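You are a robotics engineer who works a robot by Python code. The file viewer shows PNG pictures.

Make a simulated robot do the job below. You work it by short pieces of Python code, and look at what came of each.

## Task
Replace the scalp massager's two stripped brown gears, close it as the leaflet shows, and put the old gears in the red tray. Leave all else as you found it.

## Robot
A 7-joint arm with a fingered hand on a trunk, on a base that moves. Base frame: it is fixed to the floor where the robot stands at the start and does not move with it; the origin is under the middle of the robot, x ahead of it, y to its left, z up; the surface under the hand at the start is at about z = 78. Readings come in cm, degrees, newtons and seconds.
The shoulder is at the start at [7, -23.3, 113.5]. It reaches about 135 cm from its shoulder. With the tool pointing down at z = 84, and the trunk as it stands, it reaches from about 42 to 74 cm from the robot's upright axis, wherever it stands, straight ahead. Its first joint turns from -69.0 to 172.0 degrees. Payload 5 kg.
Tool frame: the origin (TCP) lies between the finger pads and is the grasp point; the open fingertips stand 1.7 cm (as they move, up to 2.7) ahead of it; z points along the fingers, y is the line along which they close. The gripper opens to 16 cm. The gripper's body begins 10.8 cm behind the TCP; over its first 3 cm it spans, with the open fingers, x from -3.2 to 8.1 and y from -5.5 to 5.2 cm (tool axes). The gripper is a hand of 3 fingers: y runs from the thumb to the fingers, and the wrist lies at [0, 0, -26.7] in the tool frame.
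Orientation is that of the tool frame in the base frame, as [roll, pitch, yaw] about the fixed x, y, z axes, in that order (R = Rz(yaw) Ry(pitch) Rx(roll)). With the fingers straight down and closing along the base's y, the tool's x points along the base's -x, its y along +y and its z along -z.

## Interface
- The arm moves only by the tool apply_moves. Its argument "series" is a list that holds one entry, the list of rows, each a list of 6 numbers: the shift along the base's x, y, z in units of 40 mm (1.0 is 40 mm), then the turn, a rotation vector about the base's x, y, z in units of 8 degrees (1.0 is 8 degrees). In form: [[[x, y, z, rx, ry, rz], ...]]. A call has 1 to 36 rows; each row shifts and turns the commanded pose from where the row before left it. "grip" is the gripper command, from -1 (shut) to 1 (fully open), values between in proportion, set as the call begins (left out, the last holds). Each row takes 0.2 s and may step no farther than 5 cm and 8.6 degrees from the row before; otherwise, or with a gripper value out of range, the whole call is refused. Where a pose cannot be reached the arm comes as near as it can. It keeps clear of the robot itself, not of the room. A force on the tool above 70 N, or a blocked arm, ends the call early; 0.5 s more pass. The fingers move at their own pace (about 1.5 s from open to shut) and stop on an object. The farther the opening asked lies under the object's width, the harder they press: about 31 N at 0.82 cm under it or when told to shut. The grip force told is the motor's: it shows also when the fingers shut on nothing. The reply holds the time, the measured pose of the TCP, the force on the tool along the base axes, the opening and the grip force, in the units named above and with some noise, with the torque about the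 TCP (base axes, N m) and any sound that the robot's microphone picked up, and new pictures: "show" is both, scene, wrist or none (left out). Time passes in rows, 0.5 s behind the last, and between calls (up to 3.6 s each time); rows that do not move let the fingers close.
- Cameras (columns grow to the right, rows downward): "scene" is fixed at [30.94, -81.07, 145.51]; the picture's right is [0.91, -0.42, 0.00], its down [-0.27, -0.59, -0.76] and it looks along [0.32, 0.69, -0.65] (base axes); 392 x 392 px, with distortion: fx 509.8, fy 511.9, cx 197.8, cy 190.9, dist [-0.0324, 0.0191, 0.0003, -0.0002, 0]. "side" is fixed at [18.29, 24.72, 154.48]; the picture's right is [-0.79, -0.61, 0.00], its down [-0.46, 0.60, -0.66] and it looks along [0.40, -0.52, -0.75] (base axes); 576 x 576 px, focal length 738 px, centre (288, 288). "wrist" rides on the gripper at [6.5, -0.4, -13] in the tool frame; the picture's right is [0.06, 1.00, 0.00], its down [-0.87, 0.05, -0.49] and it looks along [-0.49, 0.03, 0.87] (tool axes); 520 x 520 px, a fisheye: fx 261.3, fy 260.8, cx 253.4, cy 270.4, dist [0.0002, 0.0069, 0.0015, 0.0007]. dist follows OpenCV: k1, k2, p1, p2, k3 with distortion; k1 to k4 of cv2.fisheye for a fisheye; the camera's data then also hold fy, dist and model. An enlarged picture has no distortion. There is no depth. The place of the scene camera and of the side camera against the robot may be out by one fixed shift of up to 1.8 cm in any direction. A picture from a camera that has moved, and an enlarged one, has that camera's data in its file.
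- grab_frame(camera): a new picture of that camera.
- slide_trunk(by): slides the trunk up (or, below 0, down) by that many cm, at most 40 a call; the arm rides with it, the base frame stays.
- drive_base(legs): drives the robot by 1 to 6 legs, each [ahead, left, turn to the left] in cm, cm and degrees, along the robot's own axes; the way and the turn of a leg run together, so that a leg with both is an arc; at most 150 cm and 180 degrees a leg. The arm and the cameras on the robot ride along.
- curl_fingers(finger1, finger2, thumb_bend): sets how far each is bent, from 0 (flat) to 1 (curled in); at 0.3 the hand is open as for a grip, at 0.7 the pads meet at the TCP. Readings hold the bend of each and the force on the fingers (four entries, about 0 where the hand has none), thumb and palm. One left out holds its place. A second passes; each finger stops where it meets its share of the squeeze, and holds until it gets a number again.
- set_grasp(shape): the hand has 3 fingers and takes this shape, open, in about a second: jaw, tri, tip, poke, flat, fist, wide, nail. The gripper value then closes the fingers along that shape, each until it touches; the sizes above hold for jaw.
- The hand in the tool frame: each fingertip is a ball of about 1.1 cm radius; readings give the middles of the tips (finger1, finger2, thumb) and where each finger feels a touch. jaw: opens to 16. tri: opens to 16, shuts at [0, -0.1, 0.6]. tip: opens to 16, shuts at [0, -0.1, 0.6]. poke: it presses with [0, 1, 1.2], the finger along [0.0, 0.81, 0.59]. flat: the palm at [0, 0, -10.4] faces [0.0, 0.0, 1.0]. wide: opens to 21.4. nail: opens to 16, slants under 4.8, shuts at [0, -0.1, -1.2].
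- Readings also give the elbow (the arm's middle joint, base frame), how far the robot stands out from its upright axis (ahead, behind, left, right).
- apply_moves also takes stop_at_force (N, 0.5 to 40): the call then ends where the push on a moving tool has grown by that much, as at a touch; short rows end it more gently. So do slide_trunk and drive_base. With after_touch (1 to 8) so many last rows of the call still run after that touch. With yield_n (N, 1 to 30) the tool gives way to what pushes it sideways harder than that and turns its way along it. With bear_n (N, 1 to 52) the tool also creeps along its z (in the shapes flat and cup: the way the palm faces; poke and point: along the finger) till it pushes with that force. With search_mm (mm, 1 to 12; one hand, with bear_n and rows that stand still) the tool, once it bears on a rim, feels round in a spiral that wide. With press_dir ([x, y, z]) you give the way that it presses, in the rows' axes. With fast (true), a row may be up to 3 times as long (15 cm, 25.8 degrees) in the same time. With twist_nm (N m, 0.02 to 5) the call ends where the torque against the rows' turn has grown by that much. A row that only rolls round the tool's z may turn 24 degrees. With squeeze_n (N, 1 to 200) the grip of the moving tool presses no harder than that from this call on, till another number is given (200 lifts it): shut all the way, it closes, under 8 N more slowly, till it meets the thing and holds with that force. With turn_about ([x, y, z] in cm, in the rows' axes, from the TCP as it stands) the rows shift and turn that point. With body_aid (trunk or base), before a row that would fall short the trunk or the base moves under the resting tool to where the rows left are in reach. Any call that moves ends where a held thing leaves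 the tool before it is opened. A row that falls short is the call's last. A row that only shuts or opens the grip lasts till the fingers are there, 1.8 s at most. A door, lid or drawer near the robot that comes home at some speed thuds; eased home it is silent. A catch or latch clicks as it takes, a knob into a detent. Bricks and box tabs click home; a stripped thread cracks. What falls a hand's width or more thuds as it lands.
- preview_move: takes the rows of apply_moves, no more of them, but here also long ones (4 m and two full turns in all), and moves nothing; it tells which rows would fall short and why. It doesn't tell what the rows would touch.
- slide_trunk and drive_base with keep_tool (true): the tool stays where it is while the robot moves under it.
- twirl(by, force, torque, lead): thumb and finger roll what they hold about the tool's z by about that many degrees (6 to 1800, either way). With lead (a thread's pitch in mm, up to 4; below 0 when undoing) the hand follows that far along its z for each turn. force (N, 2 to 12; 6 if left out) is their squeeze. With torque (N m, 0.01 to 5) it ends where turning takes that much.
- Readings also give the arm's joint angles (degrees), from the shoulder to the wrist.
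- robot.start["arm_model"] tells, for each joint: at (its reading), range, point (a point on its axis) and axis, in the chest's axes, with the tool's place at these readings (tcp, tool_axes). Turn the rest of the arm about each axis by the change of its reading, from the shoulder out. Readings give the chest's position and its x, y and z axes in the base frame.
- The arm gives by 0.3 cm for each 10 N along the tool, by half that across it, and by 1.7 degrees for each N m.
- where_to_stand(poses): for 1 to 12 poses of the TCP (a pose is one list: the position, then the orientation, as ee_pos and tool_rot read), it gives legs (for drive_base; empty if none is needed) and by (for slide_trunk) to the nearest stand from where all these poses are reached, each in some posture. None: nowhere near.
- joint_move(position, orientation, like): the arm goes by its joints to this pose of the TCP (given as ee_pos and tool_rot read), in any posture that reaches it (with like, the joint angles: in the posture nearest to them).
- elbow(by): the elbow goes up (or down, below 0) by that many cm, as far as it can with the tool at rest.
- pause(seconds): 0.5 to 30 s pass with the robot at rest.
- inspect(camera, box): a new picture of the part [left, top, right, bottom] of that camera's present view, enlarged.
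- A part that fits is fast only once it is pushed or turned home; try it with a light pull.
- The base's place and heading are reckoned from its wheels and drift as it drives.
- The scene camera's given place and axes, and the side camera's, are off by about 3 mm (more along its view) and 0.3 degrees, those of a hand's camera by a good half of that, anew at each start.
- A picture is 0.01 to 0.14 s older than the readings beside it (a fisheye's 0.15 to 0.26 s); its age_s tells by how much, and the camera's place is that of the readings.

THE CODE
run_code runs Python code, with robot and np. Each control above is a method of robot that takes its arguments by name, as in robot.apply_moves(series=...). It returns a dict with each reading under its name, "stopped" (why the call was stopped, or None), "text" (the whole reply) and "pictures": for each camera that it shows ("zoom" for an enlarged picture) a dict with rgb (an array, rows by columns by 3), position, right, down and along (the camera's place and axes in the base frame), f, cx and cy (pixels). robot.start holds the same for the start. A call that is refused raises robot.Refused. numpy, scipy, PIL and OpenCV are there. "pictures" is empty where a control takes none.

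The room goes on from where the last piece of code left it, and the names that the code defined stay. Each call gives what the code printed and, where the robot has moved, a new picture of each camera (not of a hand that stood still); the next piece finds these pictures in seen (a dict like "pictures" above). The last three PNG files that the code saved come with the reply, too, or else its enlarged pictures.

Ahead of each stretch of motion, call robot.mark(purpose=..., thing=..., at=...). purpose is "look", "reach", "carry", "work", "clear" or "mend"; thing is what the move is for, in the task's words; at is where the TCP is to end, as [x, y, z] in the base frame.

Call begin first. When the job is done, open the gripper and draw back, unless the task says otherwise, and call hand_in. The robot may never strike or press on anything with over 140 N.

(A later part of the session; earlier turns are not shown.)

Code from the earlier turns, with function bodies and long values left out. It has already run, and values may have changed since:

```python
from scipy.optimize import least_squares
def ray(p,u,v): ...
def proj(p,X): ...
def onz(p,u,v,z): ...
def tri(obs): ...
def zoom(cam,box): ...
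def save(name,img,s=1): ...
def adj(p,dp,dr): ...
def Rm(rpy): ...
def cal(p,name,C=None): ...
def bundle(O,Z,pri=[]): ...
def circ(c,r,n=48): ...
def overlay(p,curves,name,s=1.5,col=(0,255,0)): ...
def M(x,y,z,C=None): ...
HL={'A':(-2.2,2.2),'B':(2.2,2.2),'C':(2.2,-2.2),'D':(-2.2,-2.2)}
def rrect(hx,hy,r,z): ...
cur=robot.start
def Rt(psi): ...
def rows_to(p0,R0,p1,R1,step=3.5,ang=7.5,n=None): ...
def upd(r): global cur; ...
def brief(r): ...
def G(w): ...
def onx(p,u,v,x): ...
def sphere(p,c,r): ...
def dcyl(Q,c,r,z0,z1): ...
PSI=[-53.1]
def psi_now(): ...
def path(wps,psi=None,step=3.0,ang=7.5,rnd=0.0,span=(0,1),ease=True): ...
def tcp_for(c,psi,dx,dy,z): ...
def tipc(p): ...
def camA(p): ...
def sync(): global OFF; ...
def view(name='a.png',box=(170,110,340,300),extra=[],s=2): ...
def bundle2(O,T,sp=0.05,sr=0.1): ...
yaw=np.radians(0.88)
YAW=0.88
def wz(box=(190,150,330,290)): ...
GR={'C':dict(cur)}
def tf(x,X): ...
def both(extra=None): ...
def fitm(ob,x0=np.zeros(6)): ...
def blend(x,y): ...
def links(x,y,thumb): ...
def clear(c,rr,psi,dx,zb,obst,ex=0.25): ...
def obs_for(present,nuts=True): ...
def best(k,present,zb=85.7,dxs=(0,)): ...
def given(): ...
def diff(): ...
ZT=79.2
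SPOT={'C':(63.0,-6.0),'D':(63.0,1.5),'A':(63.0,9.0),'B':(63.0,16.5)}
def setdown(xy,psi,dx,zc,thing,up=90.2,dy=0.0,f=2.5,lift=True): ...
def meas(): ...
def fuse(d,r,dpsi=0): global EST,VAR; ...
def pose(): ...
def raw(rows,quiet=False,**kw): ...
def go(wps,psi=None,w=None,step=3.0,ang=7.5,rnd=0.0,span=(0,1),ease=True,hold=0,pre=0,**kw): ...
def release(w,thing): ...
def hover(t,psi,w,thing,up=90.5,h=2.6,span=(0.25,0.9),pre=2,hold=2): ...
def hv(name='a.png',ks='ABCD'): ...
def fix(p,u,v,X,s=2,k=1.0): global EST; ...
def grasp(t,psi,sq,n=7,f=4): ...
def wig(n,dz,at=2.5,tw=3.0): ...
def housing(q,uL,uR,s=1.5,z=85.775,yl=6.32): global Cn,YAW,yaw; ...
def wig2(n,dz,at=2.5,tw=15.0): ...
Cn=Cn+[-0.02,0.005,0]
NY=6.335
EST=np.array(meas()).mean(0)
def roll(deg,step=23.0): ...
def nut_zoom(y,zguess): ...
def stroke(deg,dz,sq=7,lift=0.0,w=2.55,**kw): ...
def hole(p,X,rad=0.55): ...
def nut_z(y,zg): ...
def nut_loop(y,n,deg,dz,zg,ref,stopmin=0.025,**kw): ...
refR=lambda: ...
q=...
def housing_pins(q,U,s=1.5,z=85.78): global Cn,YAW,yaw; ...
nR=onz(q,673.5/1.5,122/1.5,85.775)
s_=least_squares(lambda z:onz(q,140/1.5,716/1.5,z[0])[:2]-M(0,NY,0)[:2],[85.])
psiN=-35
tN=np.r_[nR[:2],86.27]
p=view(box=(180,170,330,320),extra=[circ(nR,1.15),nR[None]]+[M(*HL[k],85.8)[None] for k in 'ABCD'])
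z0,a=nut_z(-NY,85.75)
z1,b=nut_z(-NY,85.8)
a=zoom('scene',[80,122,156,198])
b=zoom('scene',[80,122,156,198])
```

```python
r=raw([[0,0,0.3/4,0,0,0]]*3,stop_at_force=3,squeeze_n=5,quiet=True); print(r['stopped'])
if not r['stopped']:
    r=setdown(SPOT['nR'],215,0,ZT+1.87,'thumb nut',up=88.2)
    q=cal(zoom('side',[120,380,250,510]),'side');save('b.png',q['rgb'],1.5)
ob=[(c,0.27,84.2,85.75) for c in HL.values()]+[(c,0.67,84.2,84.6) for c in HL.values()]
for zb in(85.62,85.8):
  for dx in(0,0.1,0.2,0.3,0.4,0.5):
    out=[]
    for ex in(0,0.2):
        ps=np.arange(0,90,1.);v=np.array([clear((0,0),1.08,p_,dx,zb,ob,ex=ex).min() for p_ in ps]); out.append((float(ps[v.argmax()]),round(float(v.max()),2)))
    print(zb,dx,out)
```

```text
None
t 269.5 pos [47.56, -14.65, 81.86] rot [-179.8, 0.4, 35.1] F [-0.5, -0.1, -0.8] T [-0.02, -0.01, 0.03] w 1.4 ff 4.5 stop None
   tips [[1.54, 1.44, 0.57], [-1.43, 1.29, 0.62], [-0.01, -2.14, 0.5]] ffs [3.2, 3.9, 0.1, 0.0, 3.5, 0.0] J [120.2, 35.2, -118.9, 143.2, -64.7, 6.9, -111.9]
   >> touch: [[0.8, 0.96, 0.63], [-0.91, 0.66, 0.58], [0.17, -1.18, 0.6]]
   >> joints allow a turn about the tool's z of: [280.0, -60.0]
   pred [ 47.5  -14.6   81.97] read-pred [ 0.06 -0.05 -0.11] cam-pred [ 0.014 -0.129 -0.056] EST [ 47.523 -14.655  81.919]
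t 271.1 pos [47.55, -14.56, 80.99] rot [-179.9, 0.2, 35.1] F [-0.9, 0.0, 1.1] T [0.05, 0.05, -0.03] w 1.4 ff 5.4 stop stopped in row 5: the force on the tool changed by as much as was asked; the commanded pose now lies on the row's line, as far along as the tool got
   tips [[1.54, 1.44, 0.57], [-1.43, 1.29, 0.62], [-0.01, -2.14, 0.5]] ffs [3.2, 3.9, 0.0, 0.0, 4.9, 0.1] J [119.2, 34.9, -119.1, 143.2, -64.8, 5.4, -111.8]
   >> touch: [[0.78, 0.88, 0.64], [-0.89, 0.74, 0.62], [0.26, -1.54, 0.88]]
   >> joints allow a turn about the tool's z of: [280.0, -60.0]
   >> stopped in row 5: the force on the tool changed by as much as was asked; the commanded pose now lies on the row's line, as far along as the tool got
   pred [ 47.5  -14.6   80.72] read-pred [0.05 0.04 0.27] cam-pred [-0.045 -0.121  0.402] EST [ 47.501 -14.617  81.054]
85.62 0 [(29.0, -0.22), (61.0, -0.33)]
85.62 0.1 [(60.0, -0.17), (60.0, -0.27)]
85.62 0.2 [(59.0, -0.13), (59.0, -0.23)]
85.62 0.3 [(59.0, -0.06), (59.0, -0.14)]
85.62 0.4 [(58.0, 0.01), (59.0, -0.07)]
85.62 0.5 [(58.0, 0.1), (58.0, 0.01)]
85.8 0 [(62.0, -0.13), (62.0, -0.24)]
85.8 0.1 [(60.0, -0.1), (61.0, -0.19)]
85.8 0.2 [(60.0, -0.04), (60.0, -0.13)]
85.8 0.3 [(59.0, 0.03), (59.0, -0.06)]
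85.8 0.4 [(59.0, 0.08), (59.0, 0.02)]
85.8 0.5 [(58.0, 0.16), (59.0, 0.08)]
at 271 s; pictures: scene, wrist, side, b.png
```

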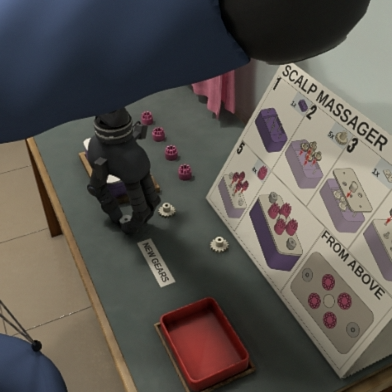

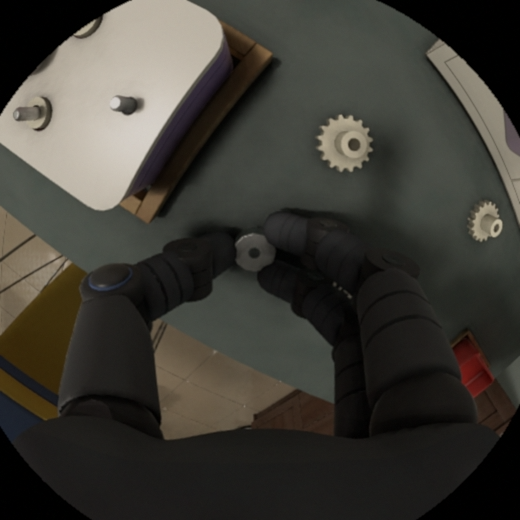

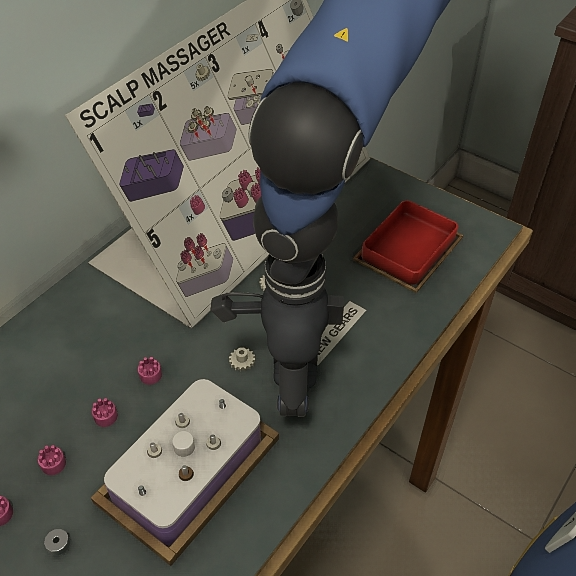

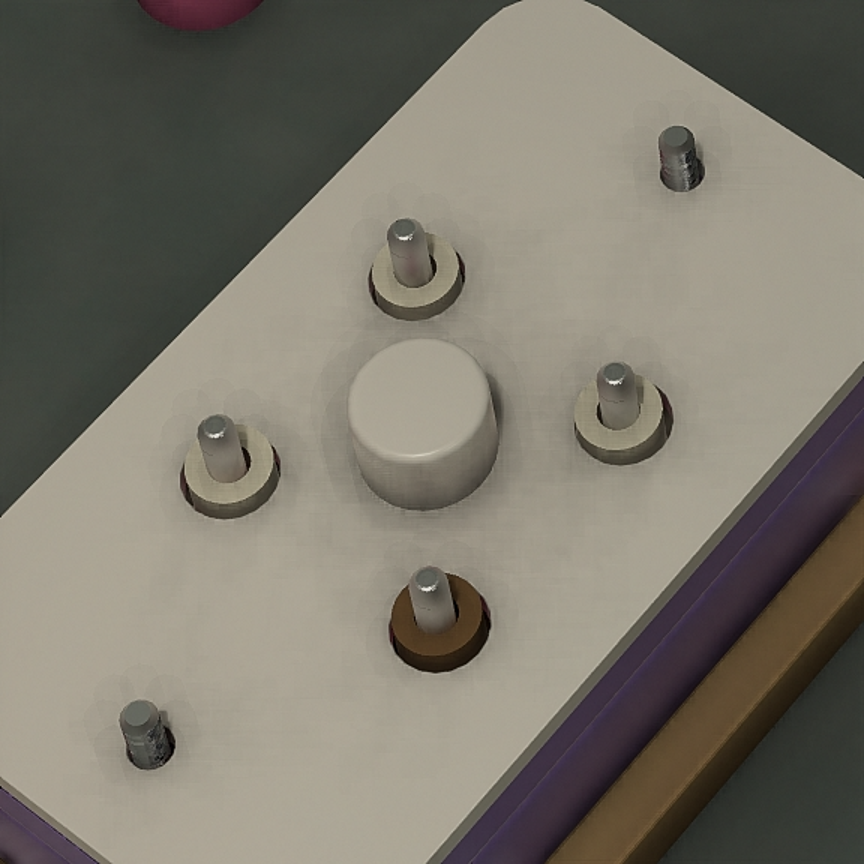

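```python
housing_pins(q,dict(A=(428,578),B=(215,426),C=(404,229),D=(615,372)))
knob=onz(q,421/1.5,398/1.5,85.85); print(knob,M(0,0,0))
def clear3(c,psi,balls,zb,obst):
    R=Rt(psi).as_matrix(); out=[]
    for (x,y),th in zip(balls,(0,0,1)):
        q_,rad=links(x,y,th); Q=np.c_[np.array(c)+np.outer(q_[:,0],R[:2,0])+np.outer(q_[:,1],R[:2,1]),zb+q_[:,2]+(0.08 if th else 0)]
        out.append(min((dcyl(Q,*o)-rad).min() for o in obst))
    return np.array(out)
for dx in(0.3,0.4,0.5,0.6):
    for L in(2.15,2.42):
        B=[(1.5-dx,np.sqrt(L*L-(1.5-dx)**2)),(-1.5-dx,np.sqrt(L*L-(1.5+dx)**2)),(-dx,-np.sqrt(L*L-dx*dx))]
        ps=np.arange(0,90,1.);v=np.array([clear3((0,0),p_,B,85.65,ob).min() for p_ in ps]); print(dx,L,np.round(B,2).tolist(),ps[v.argmax()],round(v.max(),2))
```

```text
[50.639  0.482  0.   ] 1.3001101123391894 [ 0.01  -0.    -0.012 -0.014 -0.012 -0.001  0.013  0.016  0.018]
[50.551  0.445 85.85 ] [50.639  0.482  0.   ]
0.3 2.15 [[1.2, 1.78], [-1.8, 1.18], [-0.3, -2.13]] 63.0 0.07
0.3 2.42 [[1.2, 2.1], [-1.8, 1.62], [-0.3, -2.4]] 61.0 -0.08
0.4 2.15 [[1.1, 1.85], [-1.9, 1.01], [-0.4, -2.11]] 63.0 0.19
0.4 2.42 [[1.1, 2.16], [-1.9, 1.5], [-0.4, -2.39]] 62.0 0.03
0.5 2.15 [[1.0, 1.9], [-2.0, 0.79], [-0.5, -2.09]] 64.0 0.33
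0.5 2.42 [[1.0, 2.2], [-2.0, 1.36], [-0.5, -2.37]] 62.0 0.15
0.6 2.15 [[0.9, 1.95], [-2.1, 0.46], [-0.6, -2.06]] 67.0 0.47
0.6 2.42 [[0.9, 2.25], [-2.1, 1.2], [-0.6, -2.34]] 62.0 0.26
at 271 s; pictures: none, as the robot has not moved
```

```python
knob=np.array([50.57,0.455,85.85])
psiK=242+YAW; tK=tcp_for(knob,psiK,0.5,0.0,86.25)
r=hover(tK,psiK,2.25,'lid',up=88.6,h=2.0,span=(0.3,0.95),hold=0)
print(r['bend'])
```

```text
t 274.7 pos [50.3, 0.17, 88.25] rot [180.0, -0.6, 63.1] F [0.6, 1.3, -0.2] T [-0.03, 0.0, -0.01] w 2.34 ff 0.1 stop None
   tips [[1.58, 2.2, 0.58], [-1.45, 2.08, 0.51], [0.07, -2.29, 0.45]] ffs [0.0, 0.1, 0.1, 0.1, 0.0, 0.1] J [123.0, 20.1, -110.1, 133.8, -62.8, 16.4, -130.9]
   >> joints allow a turn about the tool's z of: [300.0, -40.0]
   pred [50.345  0.008 88.25 ] read-pred [-0.045  0.162  0.   ] cam-pred [-0.052  0.034  0.042] EST [50.314  0.072 88.265]
[0.64, 0.65, 0.64]
at 275 s; pictures: scene, wrist, side
```

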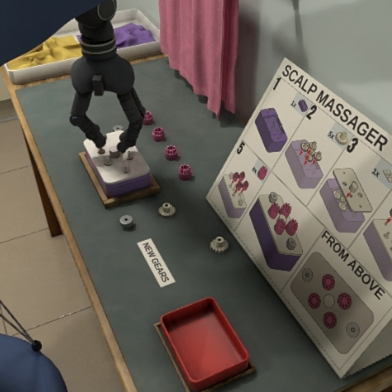

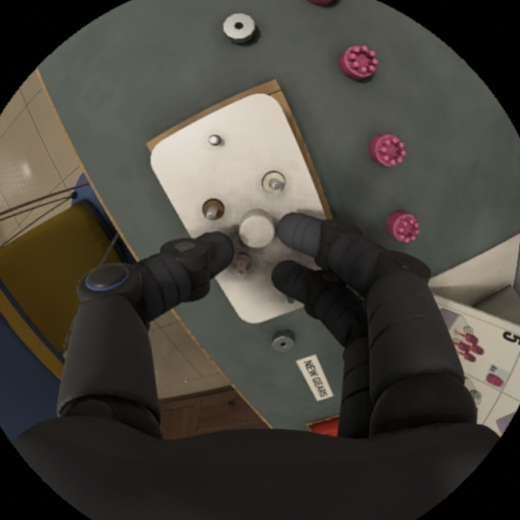

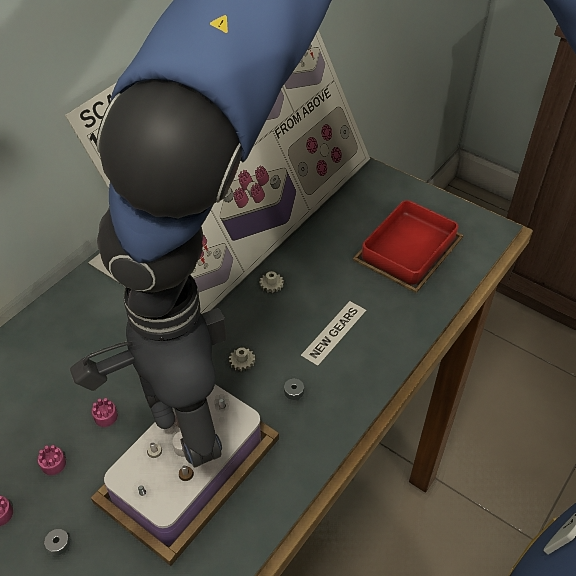

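```python
r=upd(robot.curl_fingers(finger2=0.69)); brief(r); print(r['bend'])
p=view(box=(180,150,330,300),extra=[circ(knob,1.05),knob[None]]+[M(*HL[k],85.78)[None] for k in 'ABCD'])
```

```text
t 276.0 pos [50.32, 0.17, 88.23] rot [179.9, -0.6, 63.1] F [-0.6, 0.4, -0.3] T [-0.02, -0.03, -0.02] w 3.26 ff 0.1 stop None
   tips [[1.58, 2.2, 0.58], [-1.51, 1.65, 0.56], [0.07, -2.29, 0.45]] ffs [0.0, 0.0, 0.1, 0.0, 0.1, 0.0] J [123.0, 20.2, -110.1, 133.8, -62.8, 16.3, -130.9]
   >> mean force: [0.01, 0.17, 0.1]
[0.64, 0.67, 0.64]
at 276 s; pictures: scene, wrist, side, a.png
```

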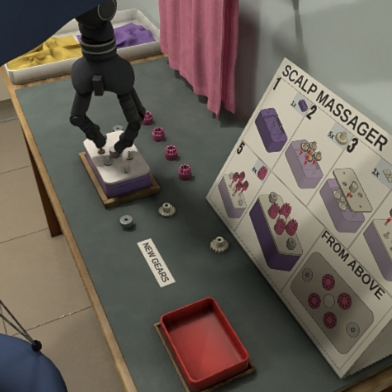

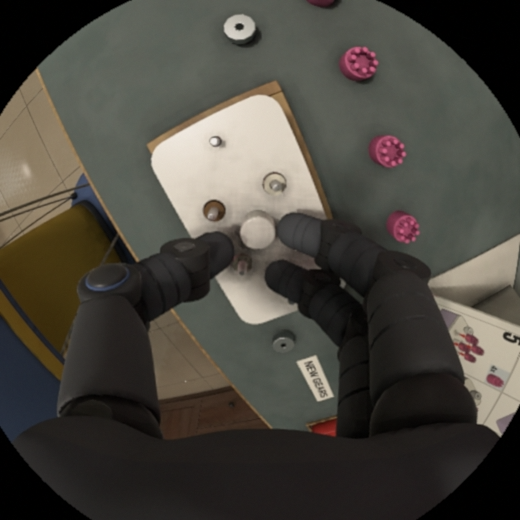

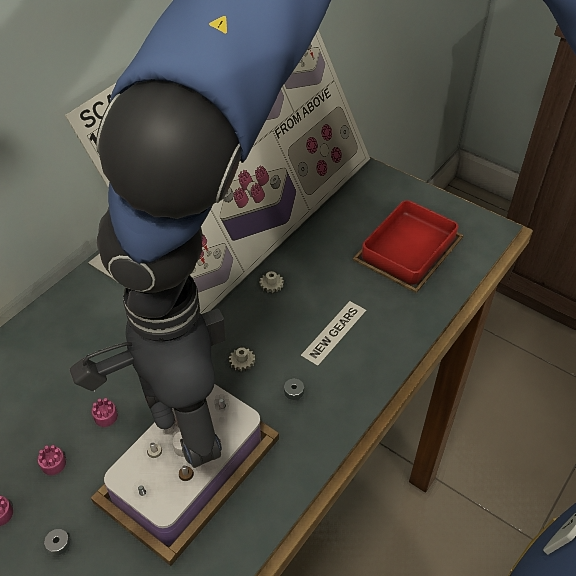

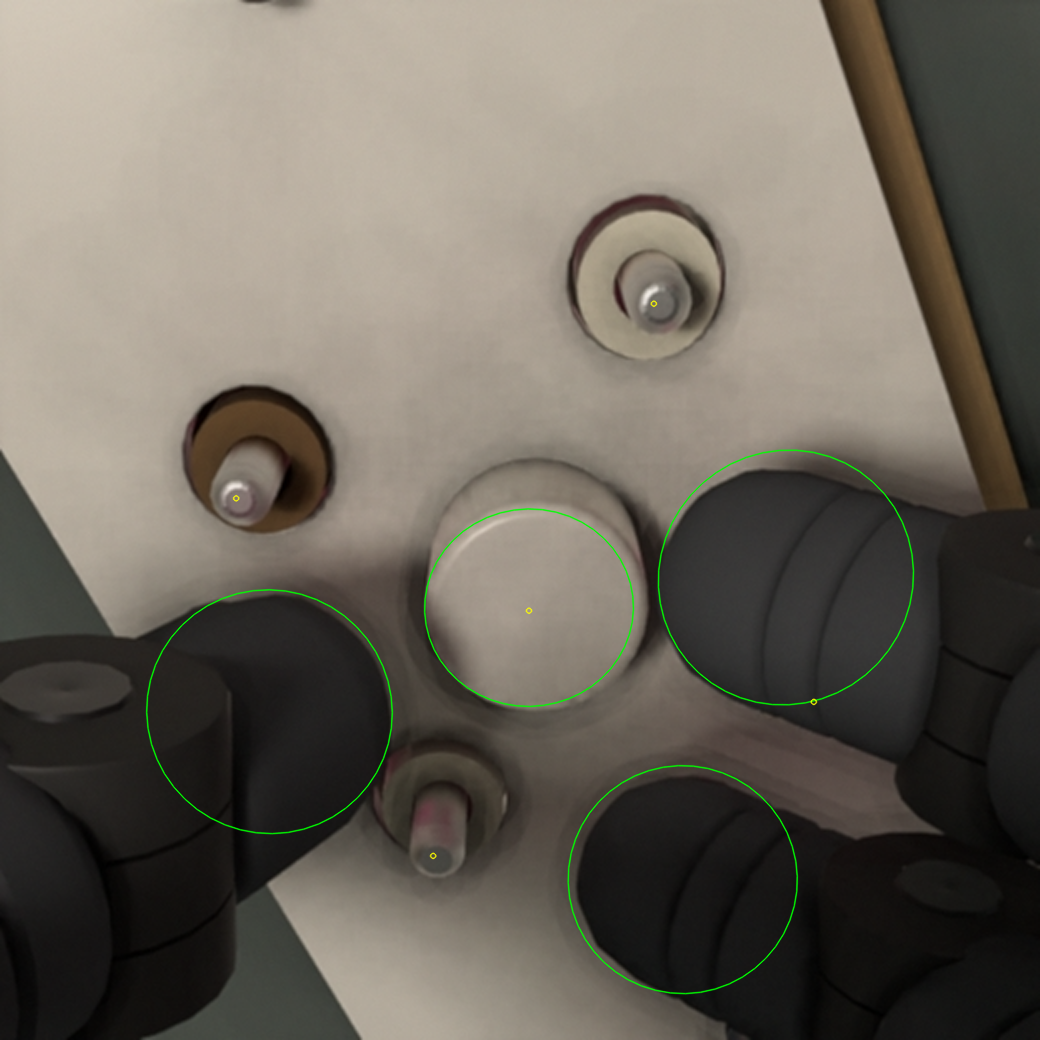

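```python
fix(p,533,610,knob)
r=go([tK+[0,0,1.3],tK],psiK,step=0.6,rnd=0.4,span=(0,0.3),stop_at_force=3)
if EST[2]<86.45:
    r=upd(robot.curl_fingers(finger1=0.74,finger2=0.76,thumb_bend=0.74)); brief(r); print(r['bend'])
p=view(box=(180,150,330,300),extra=[circ(knob,1.05),knob[None]]+[M(*HL[k],85.78)[None] for k in 'ABCD'])
```

```text
fix [-0.04   0.009  0.   ]
t 277.4 pos [50.32, 0.18, 86.23] rot [-179.9, -0.1, 63.2] F [0.6, -0.1, 0.0] T [0.01, 0.01, 0.02] w 3.22 ff 0.1 stop None
   tips [[1.58, 2.2, 0.58], [-1.54, 1.27, 0.54], [0.07, -2.29, 0.45]] ffs [0.0, 0.0, 0.1, 0.0, 0.1, 0.1] J [121.4, 19.1, -111.9, 133.5, -62.1, 14.1, -131.1]
   >> joints allow a turn about the tool's z of: [300.0, -40.0]
   pred [50.345  0.008 86.25 ] read-pred [-0.025  0.172 -0.02 ] cam-pred [ 0.077  0.048 -0.032] EST [50.352  0.035 86.238]
t 278.6 pos [50.31, 0.13, 86.24] rot [-179.7, 0.4, 63.1] F [0.2, 0.5, 0.3] T [-0.02, 0.04, 0.0] w 2.58 ff 3.6 stop None
   tips [[1.49, 1.88, 0.46], [-1.48, 0.38, 0.18], [0.01, -1.95, 0.52]] ffs [2.8, 1.0, 0.0, 0.0, 3.3, 0.1] J [121.4, 18.9, -111.9, 133.3, -62.3, 14.6, -131.1]
   >> mean force: [-0.19, -0.03, 0.01]
   >> touch: [[1.05, 1.03, 0.5], [-0.6, 0.27, 0.51], [0.35, -0.88, 0.51]]
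[0.66, 0.73, 0.67]
at 279 s; pictures: scene, wrist, side, a.png
```

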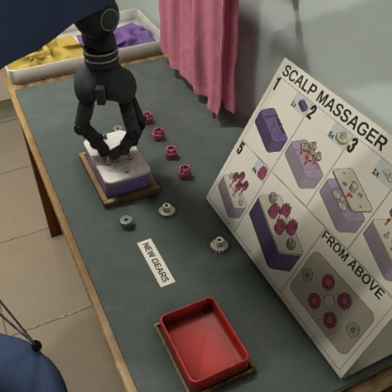

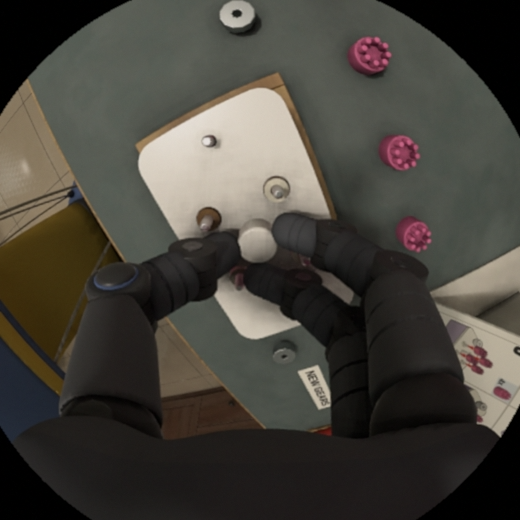

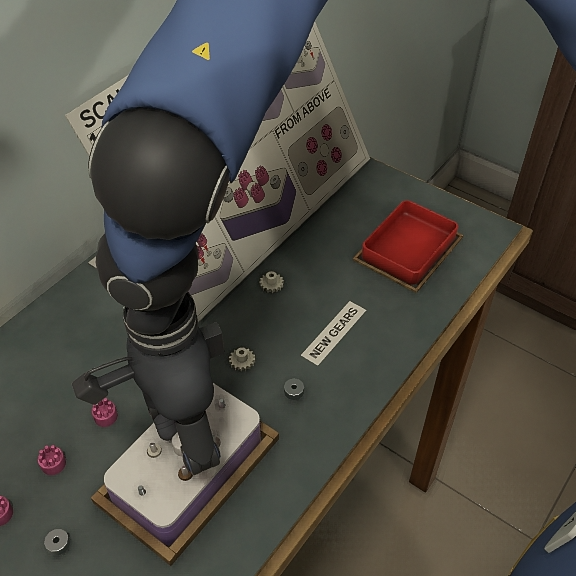

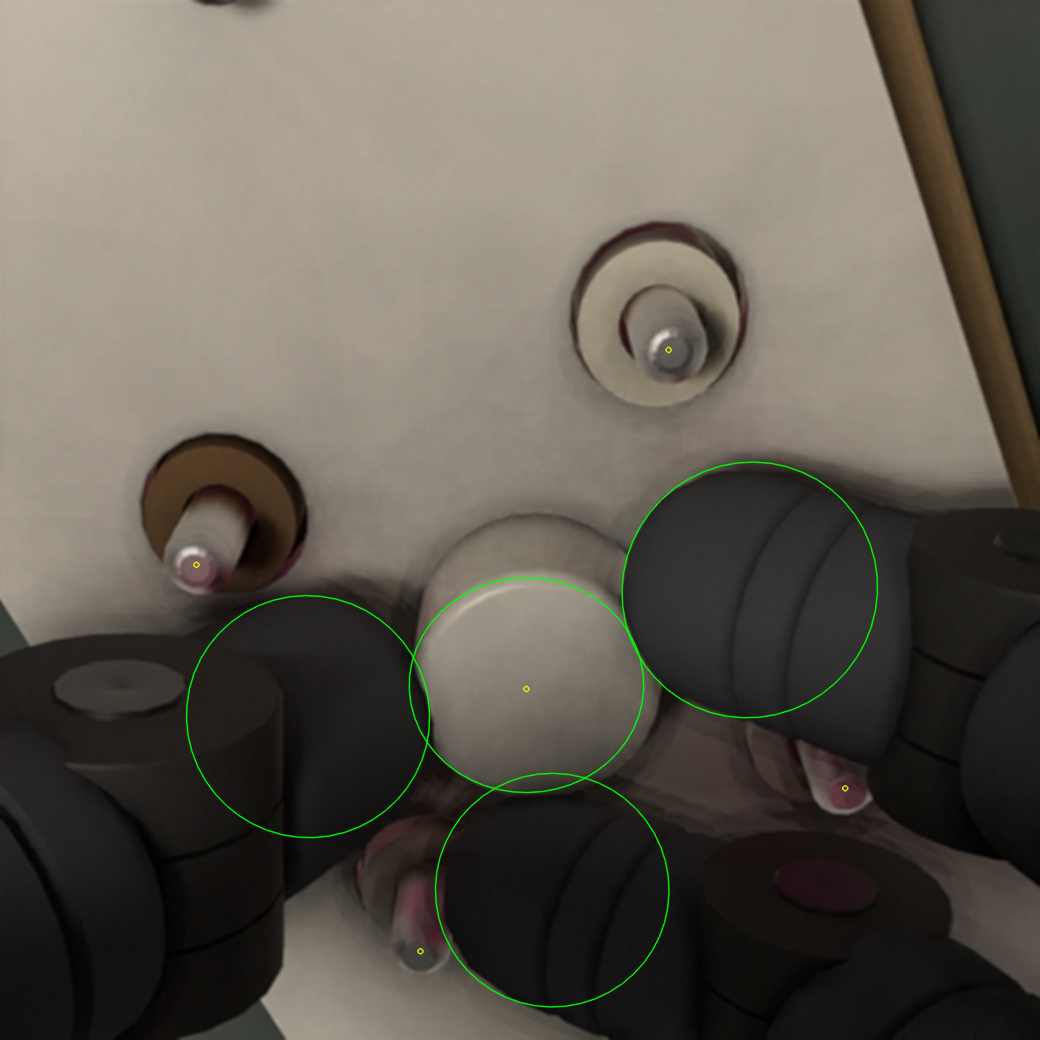

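```python
GR['lid']=dict(cur); GR['lidEST']=EST.copy()
robot.mark(purpose='carry',thing='lid',at=[47.0,26.0,81.2])
r=raw([[0,0,0.2/4,0,0,0]]*4+[[0,0,0.45/4,0,0,0]]*4,stop_at_force=3.5)
Q2,Q3=both([])
```

```text
t 280.6 pos [50.57, -0.0, 88.95] rot [-179.9, 0.3, 63.2] F [-0.7, 0.3, -0.5] T [-0.01, -0.02, -0.01] w 2.58 ff 3.6 stop None
   tips [[1.49, 1.9, 0.44], [-1.5, 0.44, 0.28], [0.01, -1.95, 0.52]] ffs [3.0, 0.8, 0.1, 0.1, 2.9, 0.1] J [123.3, 19.9, -110.3, 133.1, -63.1, 17.6, -131.5]
   >> touch: [[0.92, 1.06, 0.41], [-0.6, 0.35, 0.56], [0.33, -0.87, 0.48]]
   >> joints allow a turn about the tool's z of: [300.0, -40.0]
   pred [50.352  0.035 88.838] read-pred [ 0.218 -0.035  0.112] cam-pred [ 0.319 -0.2    0.005] EST [50.429  0.001 88.86 ]
at 281 s; pictures: scene, wrist, side, b.png, c.png
```

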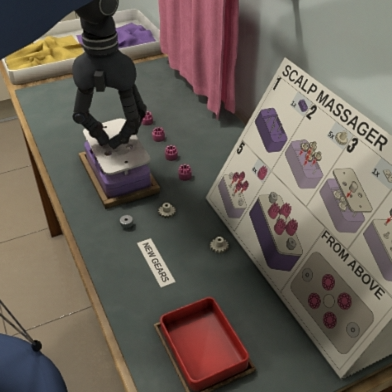

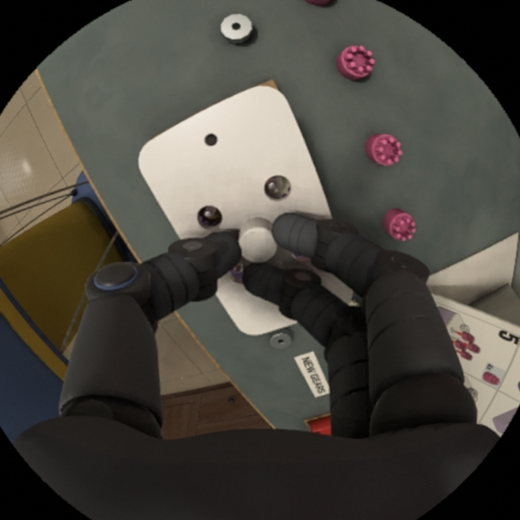

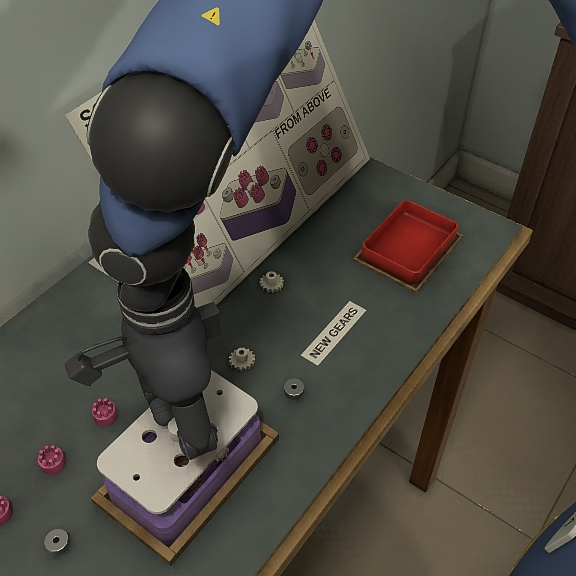

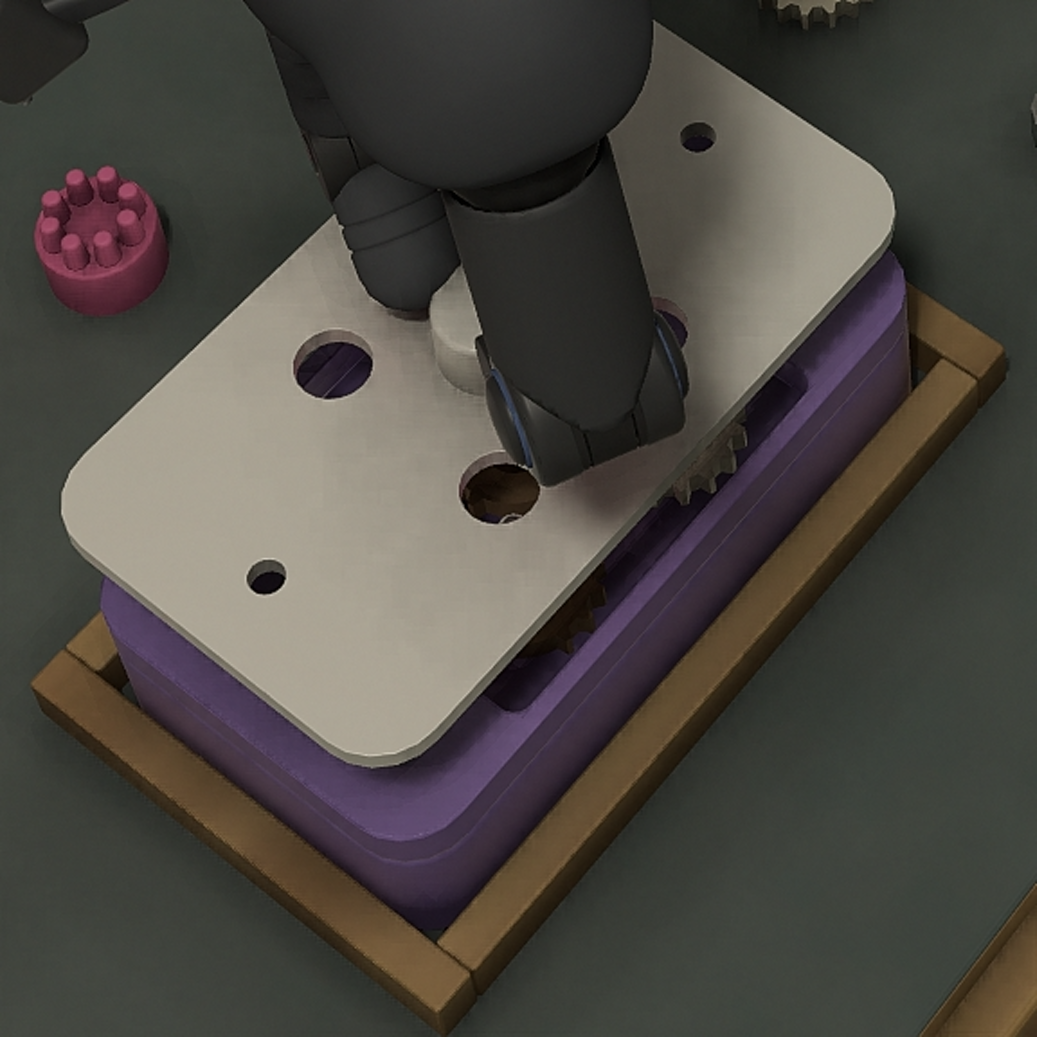

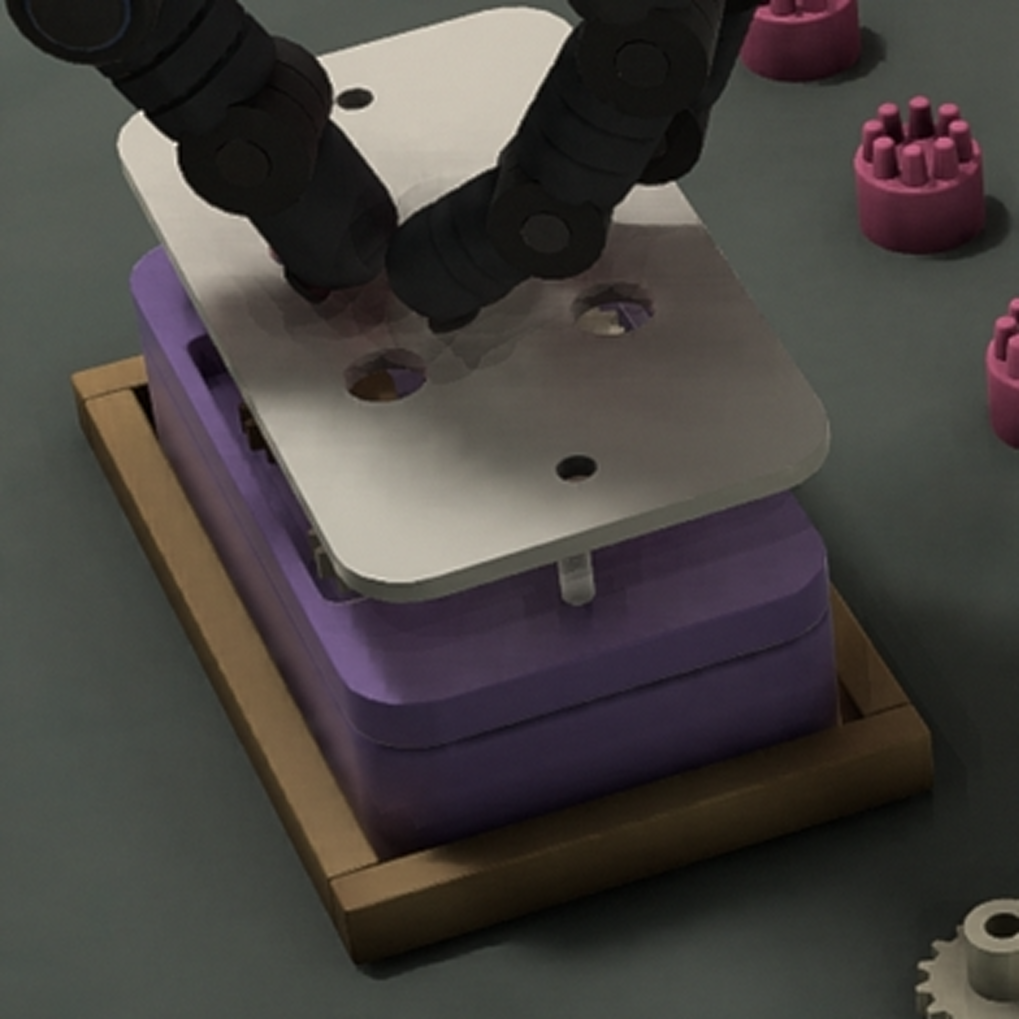

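```python
SPOT['lid']=(47.5,26.0)
t=tcp_for(SPOT['lid'],psiK,0.5,0,81.6); p0=EST.copy()
wps=[[p0[0],p0[1],90.3],[t[0],t[1],90.3],t+[0,0,1.2]]
rows,_=path(wps,psiK,step=2.6,rnd=1.8); print(robot.preview_move(series=[rows])['text'])
r=go(wps,psiK,step=2.6,rnd=1.8)
if not r['stopped']:
    r=go([t+[0,0,-0.3]],psiK,step=0.25,ease=False,stop_at_force=3)
Qs=cal(zoom('side',[120,380,250,510]),'side');save('a.png',Qs['rgb'],1.7)
Qc=cal(zoom('scene',[80,122,156,198]),'scene');save('b.png',Qc['rgb'],2.3)
```

```text
every row is in reach
fingertips at the last pose, as now bent (base frame): [[49.7, 26.1, 82.4], [47.0, 24.1, 82.5], [45.6, 26.5, 82.3]]
t 283.8 pos [47.27, 25.75, 82.93] rot [-179.9, 0.2, 63.2] F [-0.3, 0.0, -0.6] T [-0.01, -0.02, 0.0] w 2.58 ff 2.9 stop None
   tips [[1.49, 1.9, 0.44], [-1.5, 0.44, 0.28], [0.01, -1.95, 0.52]] ffs [2.9, 0.8, 0.1, 0.0, 2.6, 0.0] J [117.2, -8.0, -106.4, 114.1, -60.8, 16.6, -120.7]
   >> touch: [[1.02, 1.19, 0.52], [-0.67, 0.44, 0.57], [0.3, -0.93, 0.45]]
   >> joints allow a turn about the tool's z of: [290.0, -50.0]
   pred [47.275 25.553 82.8  ] read-pred [-0.005  0.197  0.13 ] cam-pred [-0.004  0.062  0.172] EST [47.272 25.644 82.907]
t 285.8 pos [47.19, 25.57, 81.73] rot [179.9, -0.1, 63.5] F [-0.8, 0.0, 0.6] T [0.02, -0.01, 0.01] w 2.55 ff 3.8 stop stopped in row 7: the force on the tool changed by as much as was asked; the commanded pose now lies on the row's line, as far along as the tool got
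   tips [[1.49, 1.9, 0.44], [-1.5, 0.44, 0.28], [0.01, -1.95, 0.52]] ffs [3.2, 1.0, 0.1, 0.0, 3.3, 0.1] J [116.3, -8.2, -107.2, 114.4, -60.4, 15.1, -120.8]
   >> touch: [[1.07, 1.21, 0.47], [-0.68, 0.41, 0.37], [0.3, -0.92, 0.39]]
   >> joints allow a turn about the tool's z of: [290.0, -50.0]
   >> stopped in row 7: the force on the tool changed by as much as was asked; the commanded pose now lies on the row's line, as far along as the tool got
   pred [47.275 25.553 81.3  ] read-pred [-0.085  0.017  0.43 ] cam-pred [ 0.069 -0.     0.17 ] EST [47.272 25.557 81.598]
at 286 s; pictures: scene, wrist, side, a.png, b.png
```

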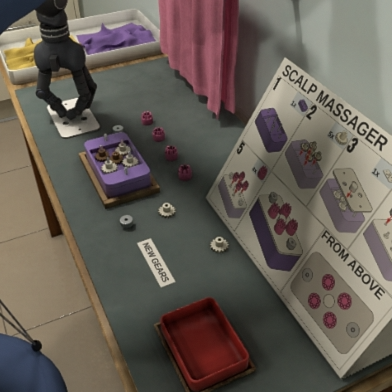

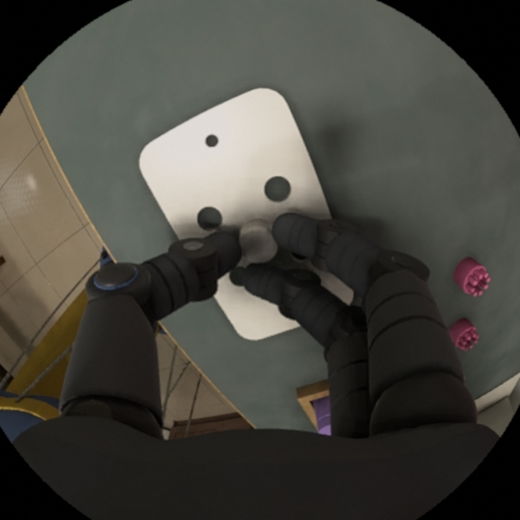

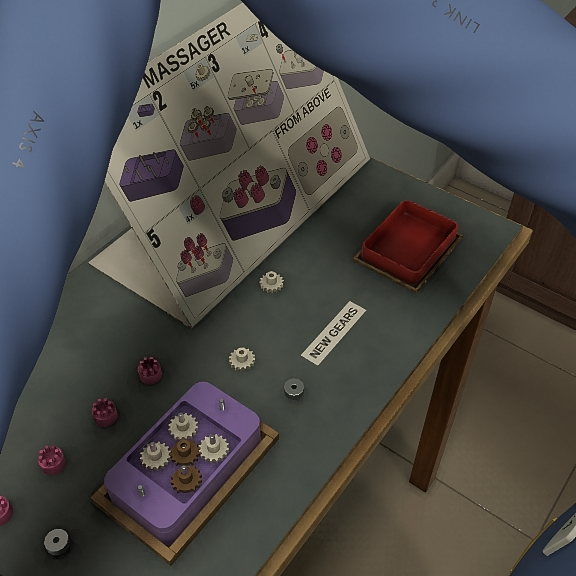

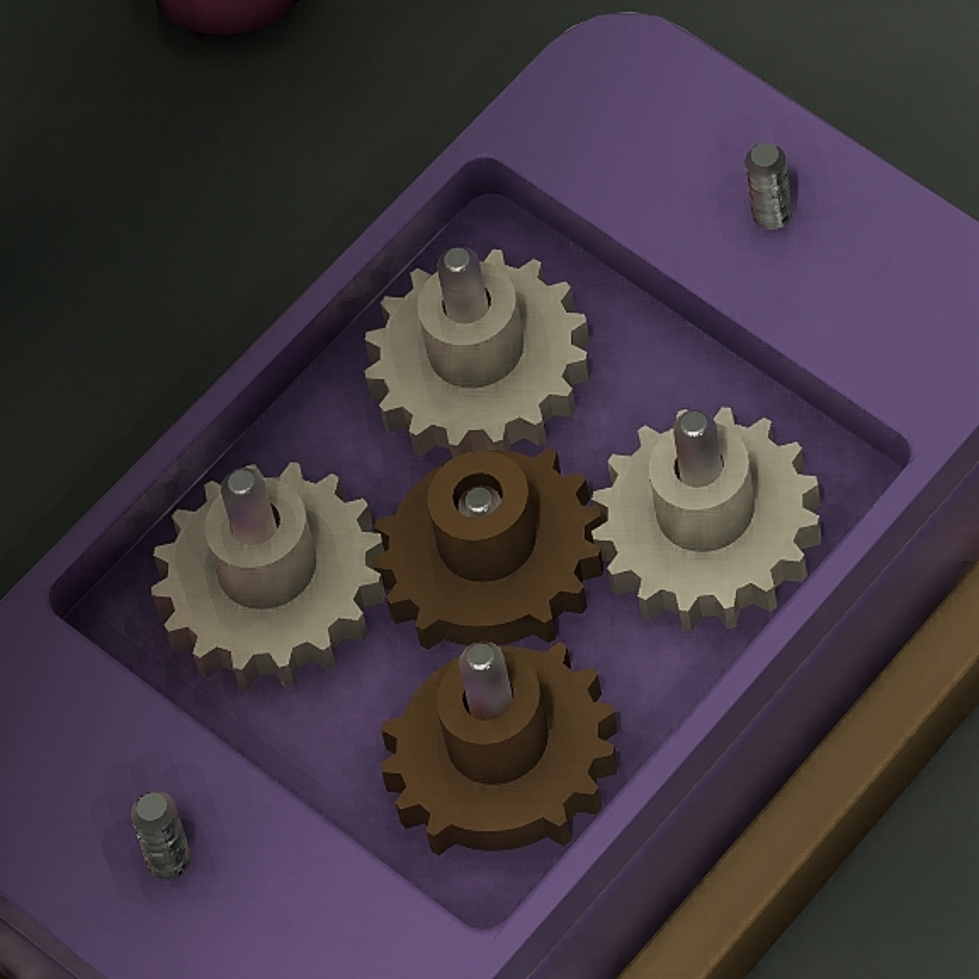

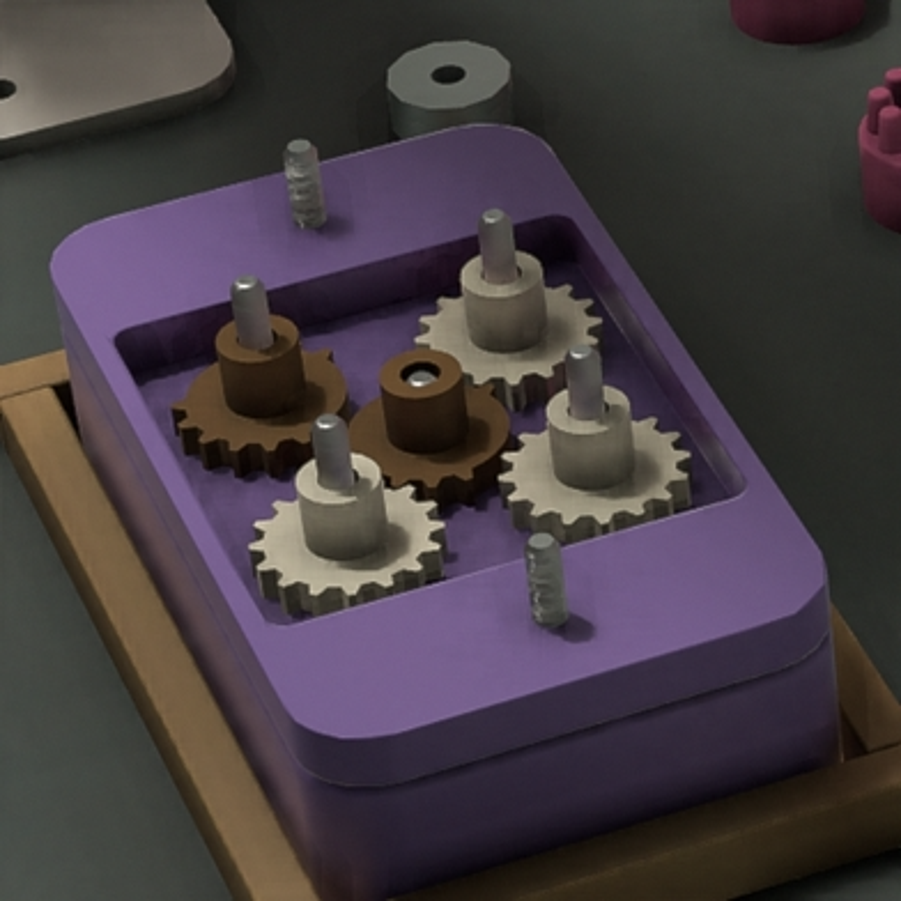

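```python
housing_pins(Qs,dict(A=(481,656),B=(241,482),C=(457,259),D=(694,423)),s=1.7)
for n,a,b in[('mid hub',(478,495),(421,374)),('mid pin',(478,499),(421,377)),('studL',(153,808),(299,147)),('studR',(765,156),(542,542)),('recess A',(486,930),(115,337))]:
    print(n,tri([(Qs,a[0]/1.7,a[1]/1.7),(Qc,b[0]/2.3,b[1]/2.3)]))
cv=[rrect(4.25,4.25,0.4,83.85),rrect(4.6,8,1.4,83.85)]
for c in list(HL.values())+[(0,0)]: cv+=[circ(M(*c,84.6),0.68),circ(M(*c,83.4),1.62),circ(M(*c,83.4),0.68)]
overlay(Qs,cv,'a.png',1.7);overlay(Qc,cv,'b.png',2.3)
p=wz((180,150,330,300))
def wx(p,u,v,x):
    o,d=ray(p,u,v); o=p['R'].inv().apply(o-p['ee']); d=p['R'].inv().apply(d); return o+d*(x-o[0])/d[0]
print('thumb DIP',wx(p,60,343,1.21),'f2 DIP',wx(p,412.5,443,-0.39),cur['fingertips'])
pw=wz((200,190,320,310)); print('f2 DIP at y=1.45',wx(pw,505,376,-0.39))
```

```text
[50.665  0.507  0.   ] 1.0135651671619421 [ 0.013 -0.008 -0.012 -0.014 -0.012  0.012  0.01   0.009  0.003]
mid hub (array([50.664,  0.497, 84.564]), [0.012, 0.012])
mid pin (array([50.66 ,  0.516, 84.487]), [0.009, 0.009])
studL (array([50.545,  6.827, 85.337]), [0.008, 0.008])
studR (array([50.758, -5.813, 85.365]), [0.009, 0.009])
recess A (array([46.481,  4.942, 83.716]), [0.034, 0.034])
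thumb DIP [ 1.21  -3.151 -1.655] f2 DIP [-0.39   2.549 -1.338] [[1.49, 1.9, 0.44], [-1.5, 0.44, 0.28], [0.01, -1.95, 0.52]]
f2 DIP at y=1.45 [-0.39  3.43 -1.16]
at 286 s; pictures: a.png, b.png
```

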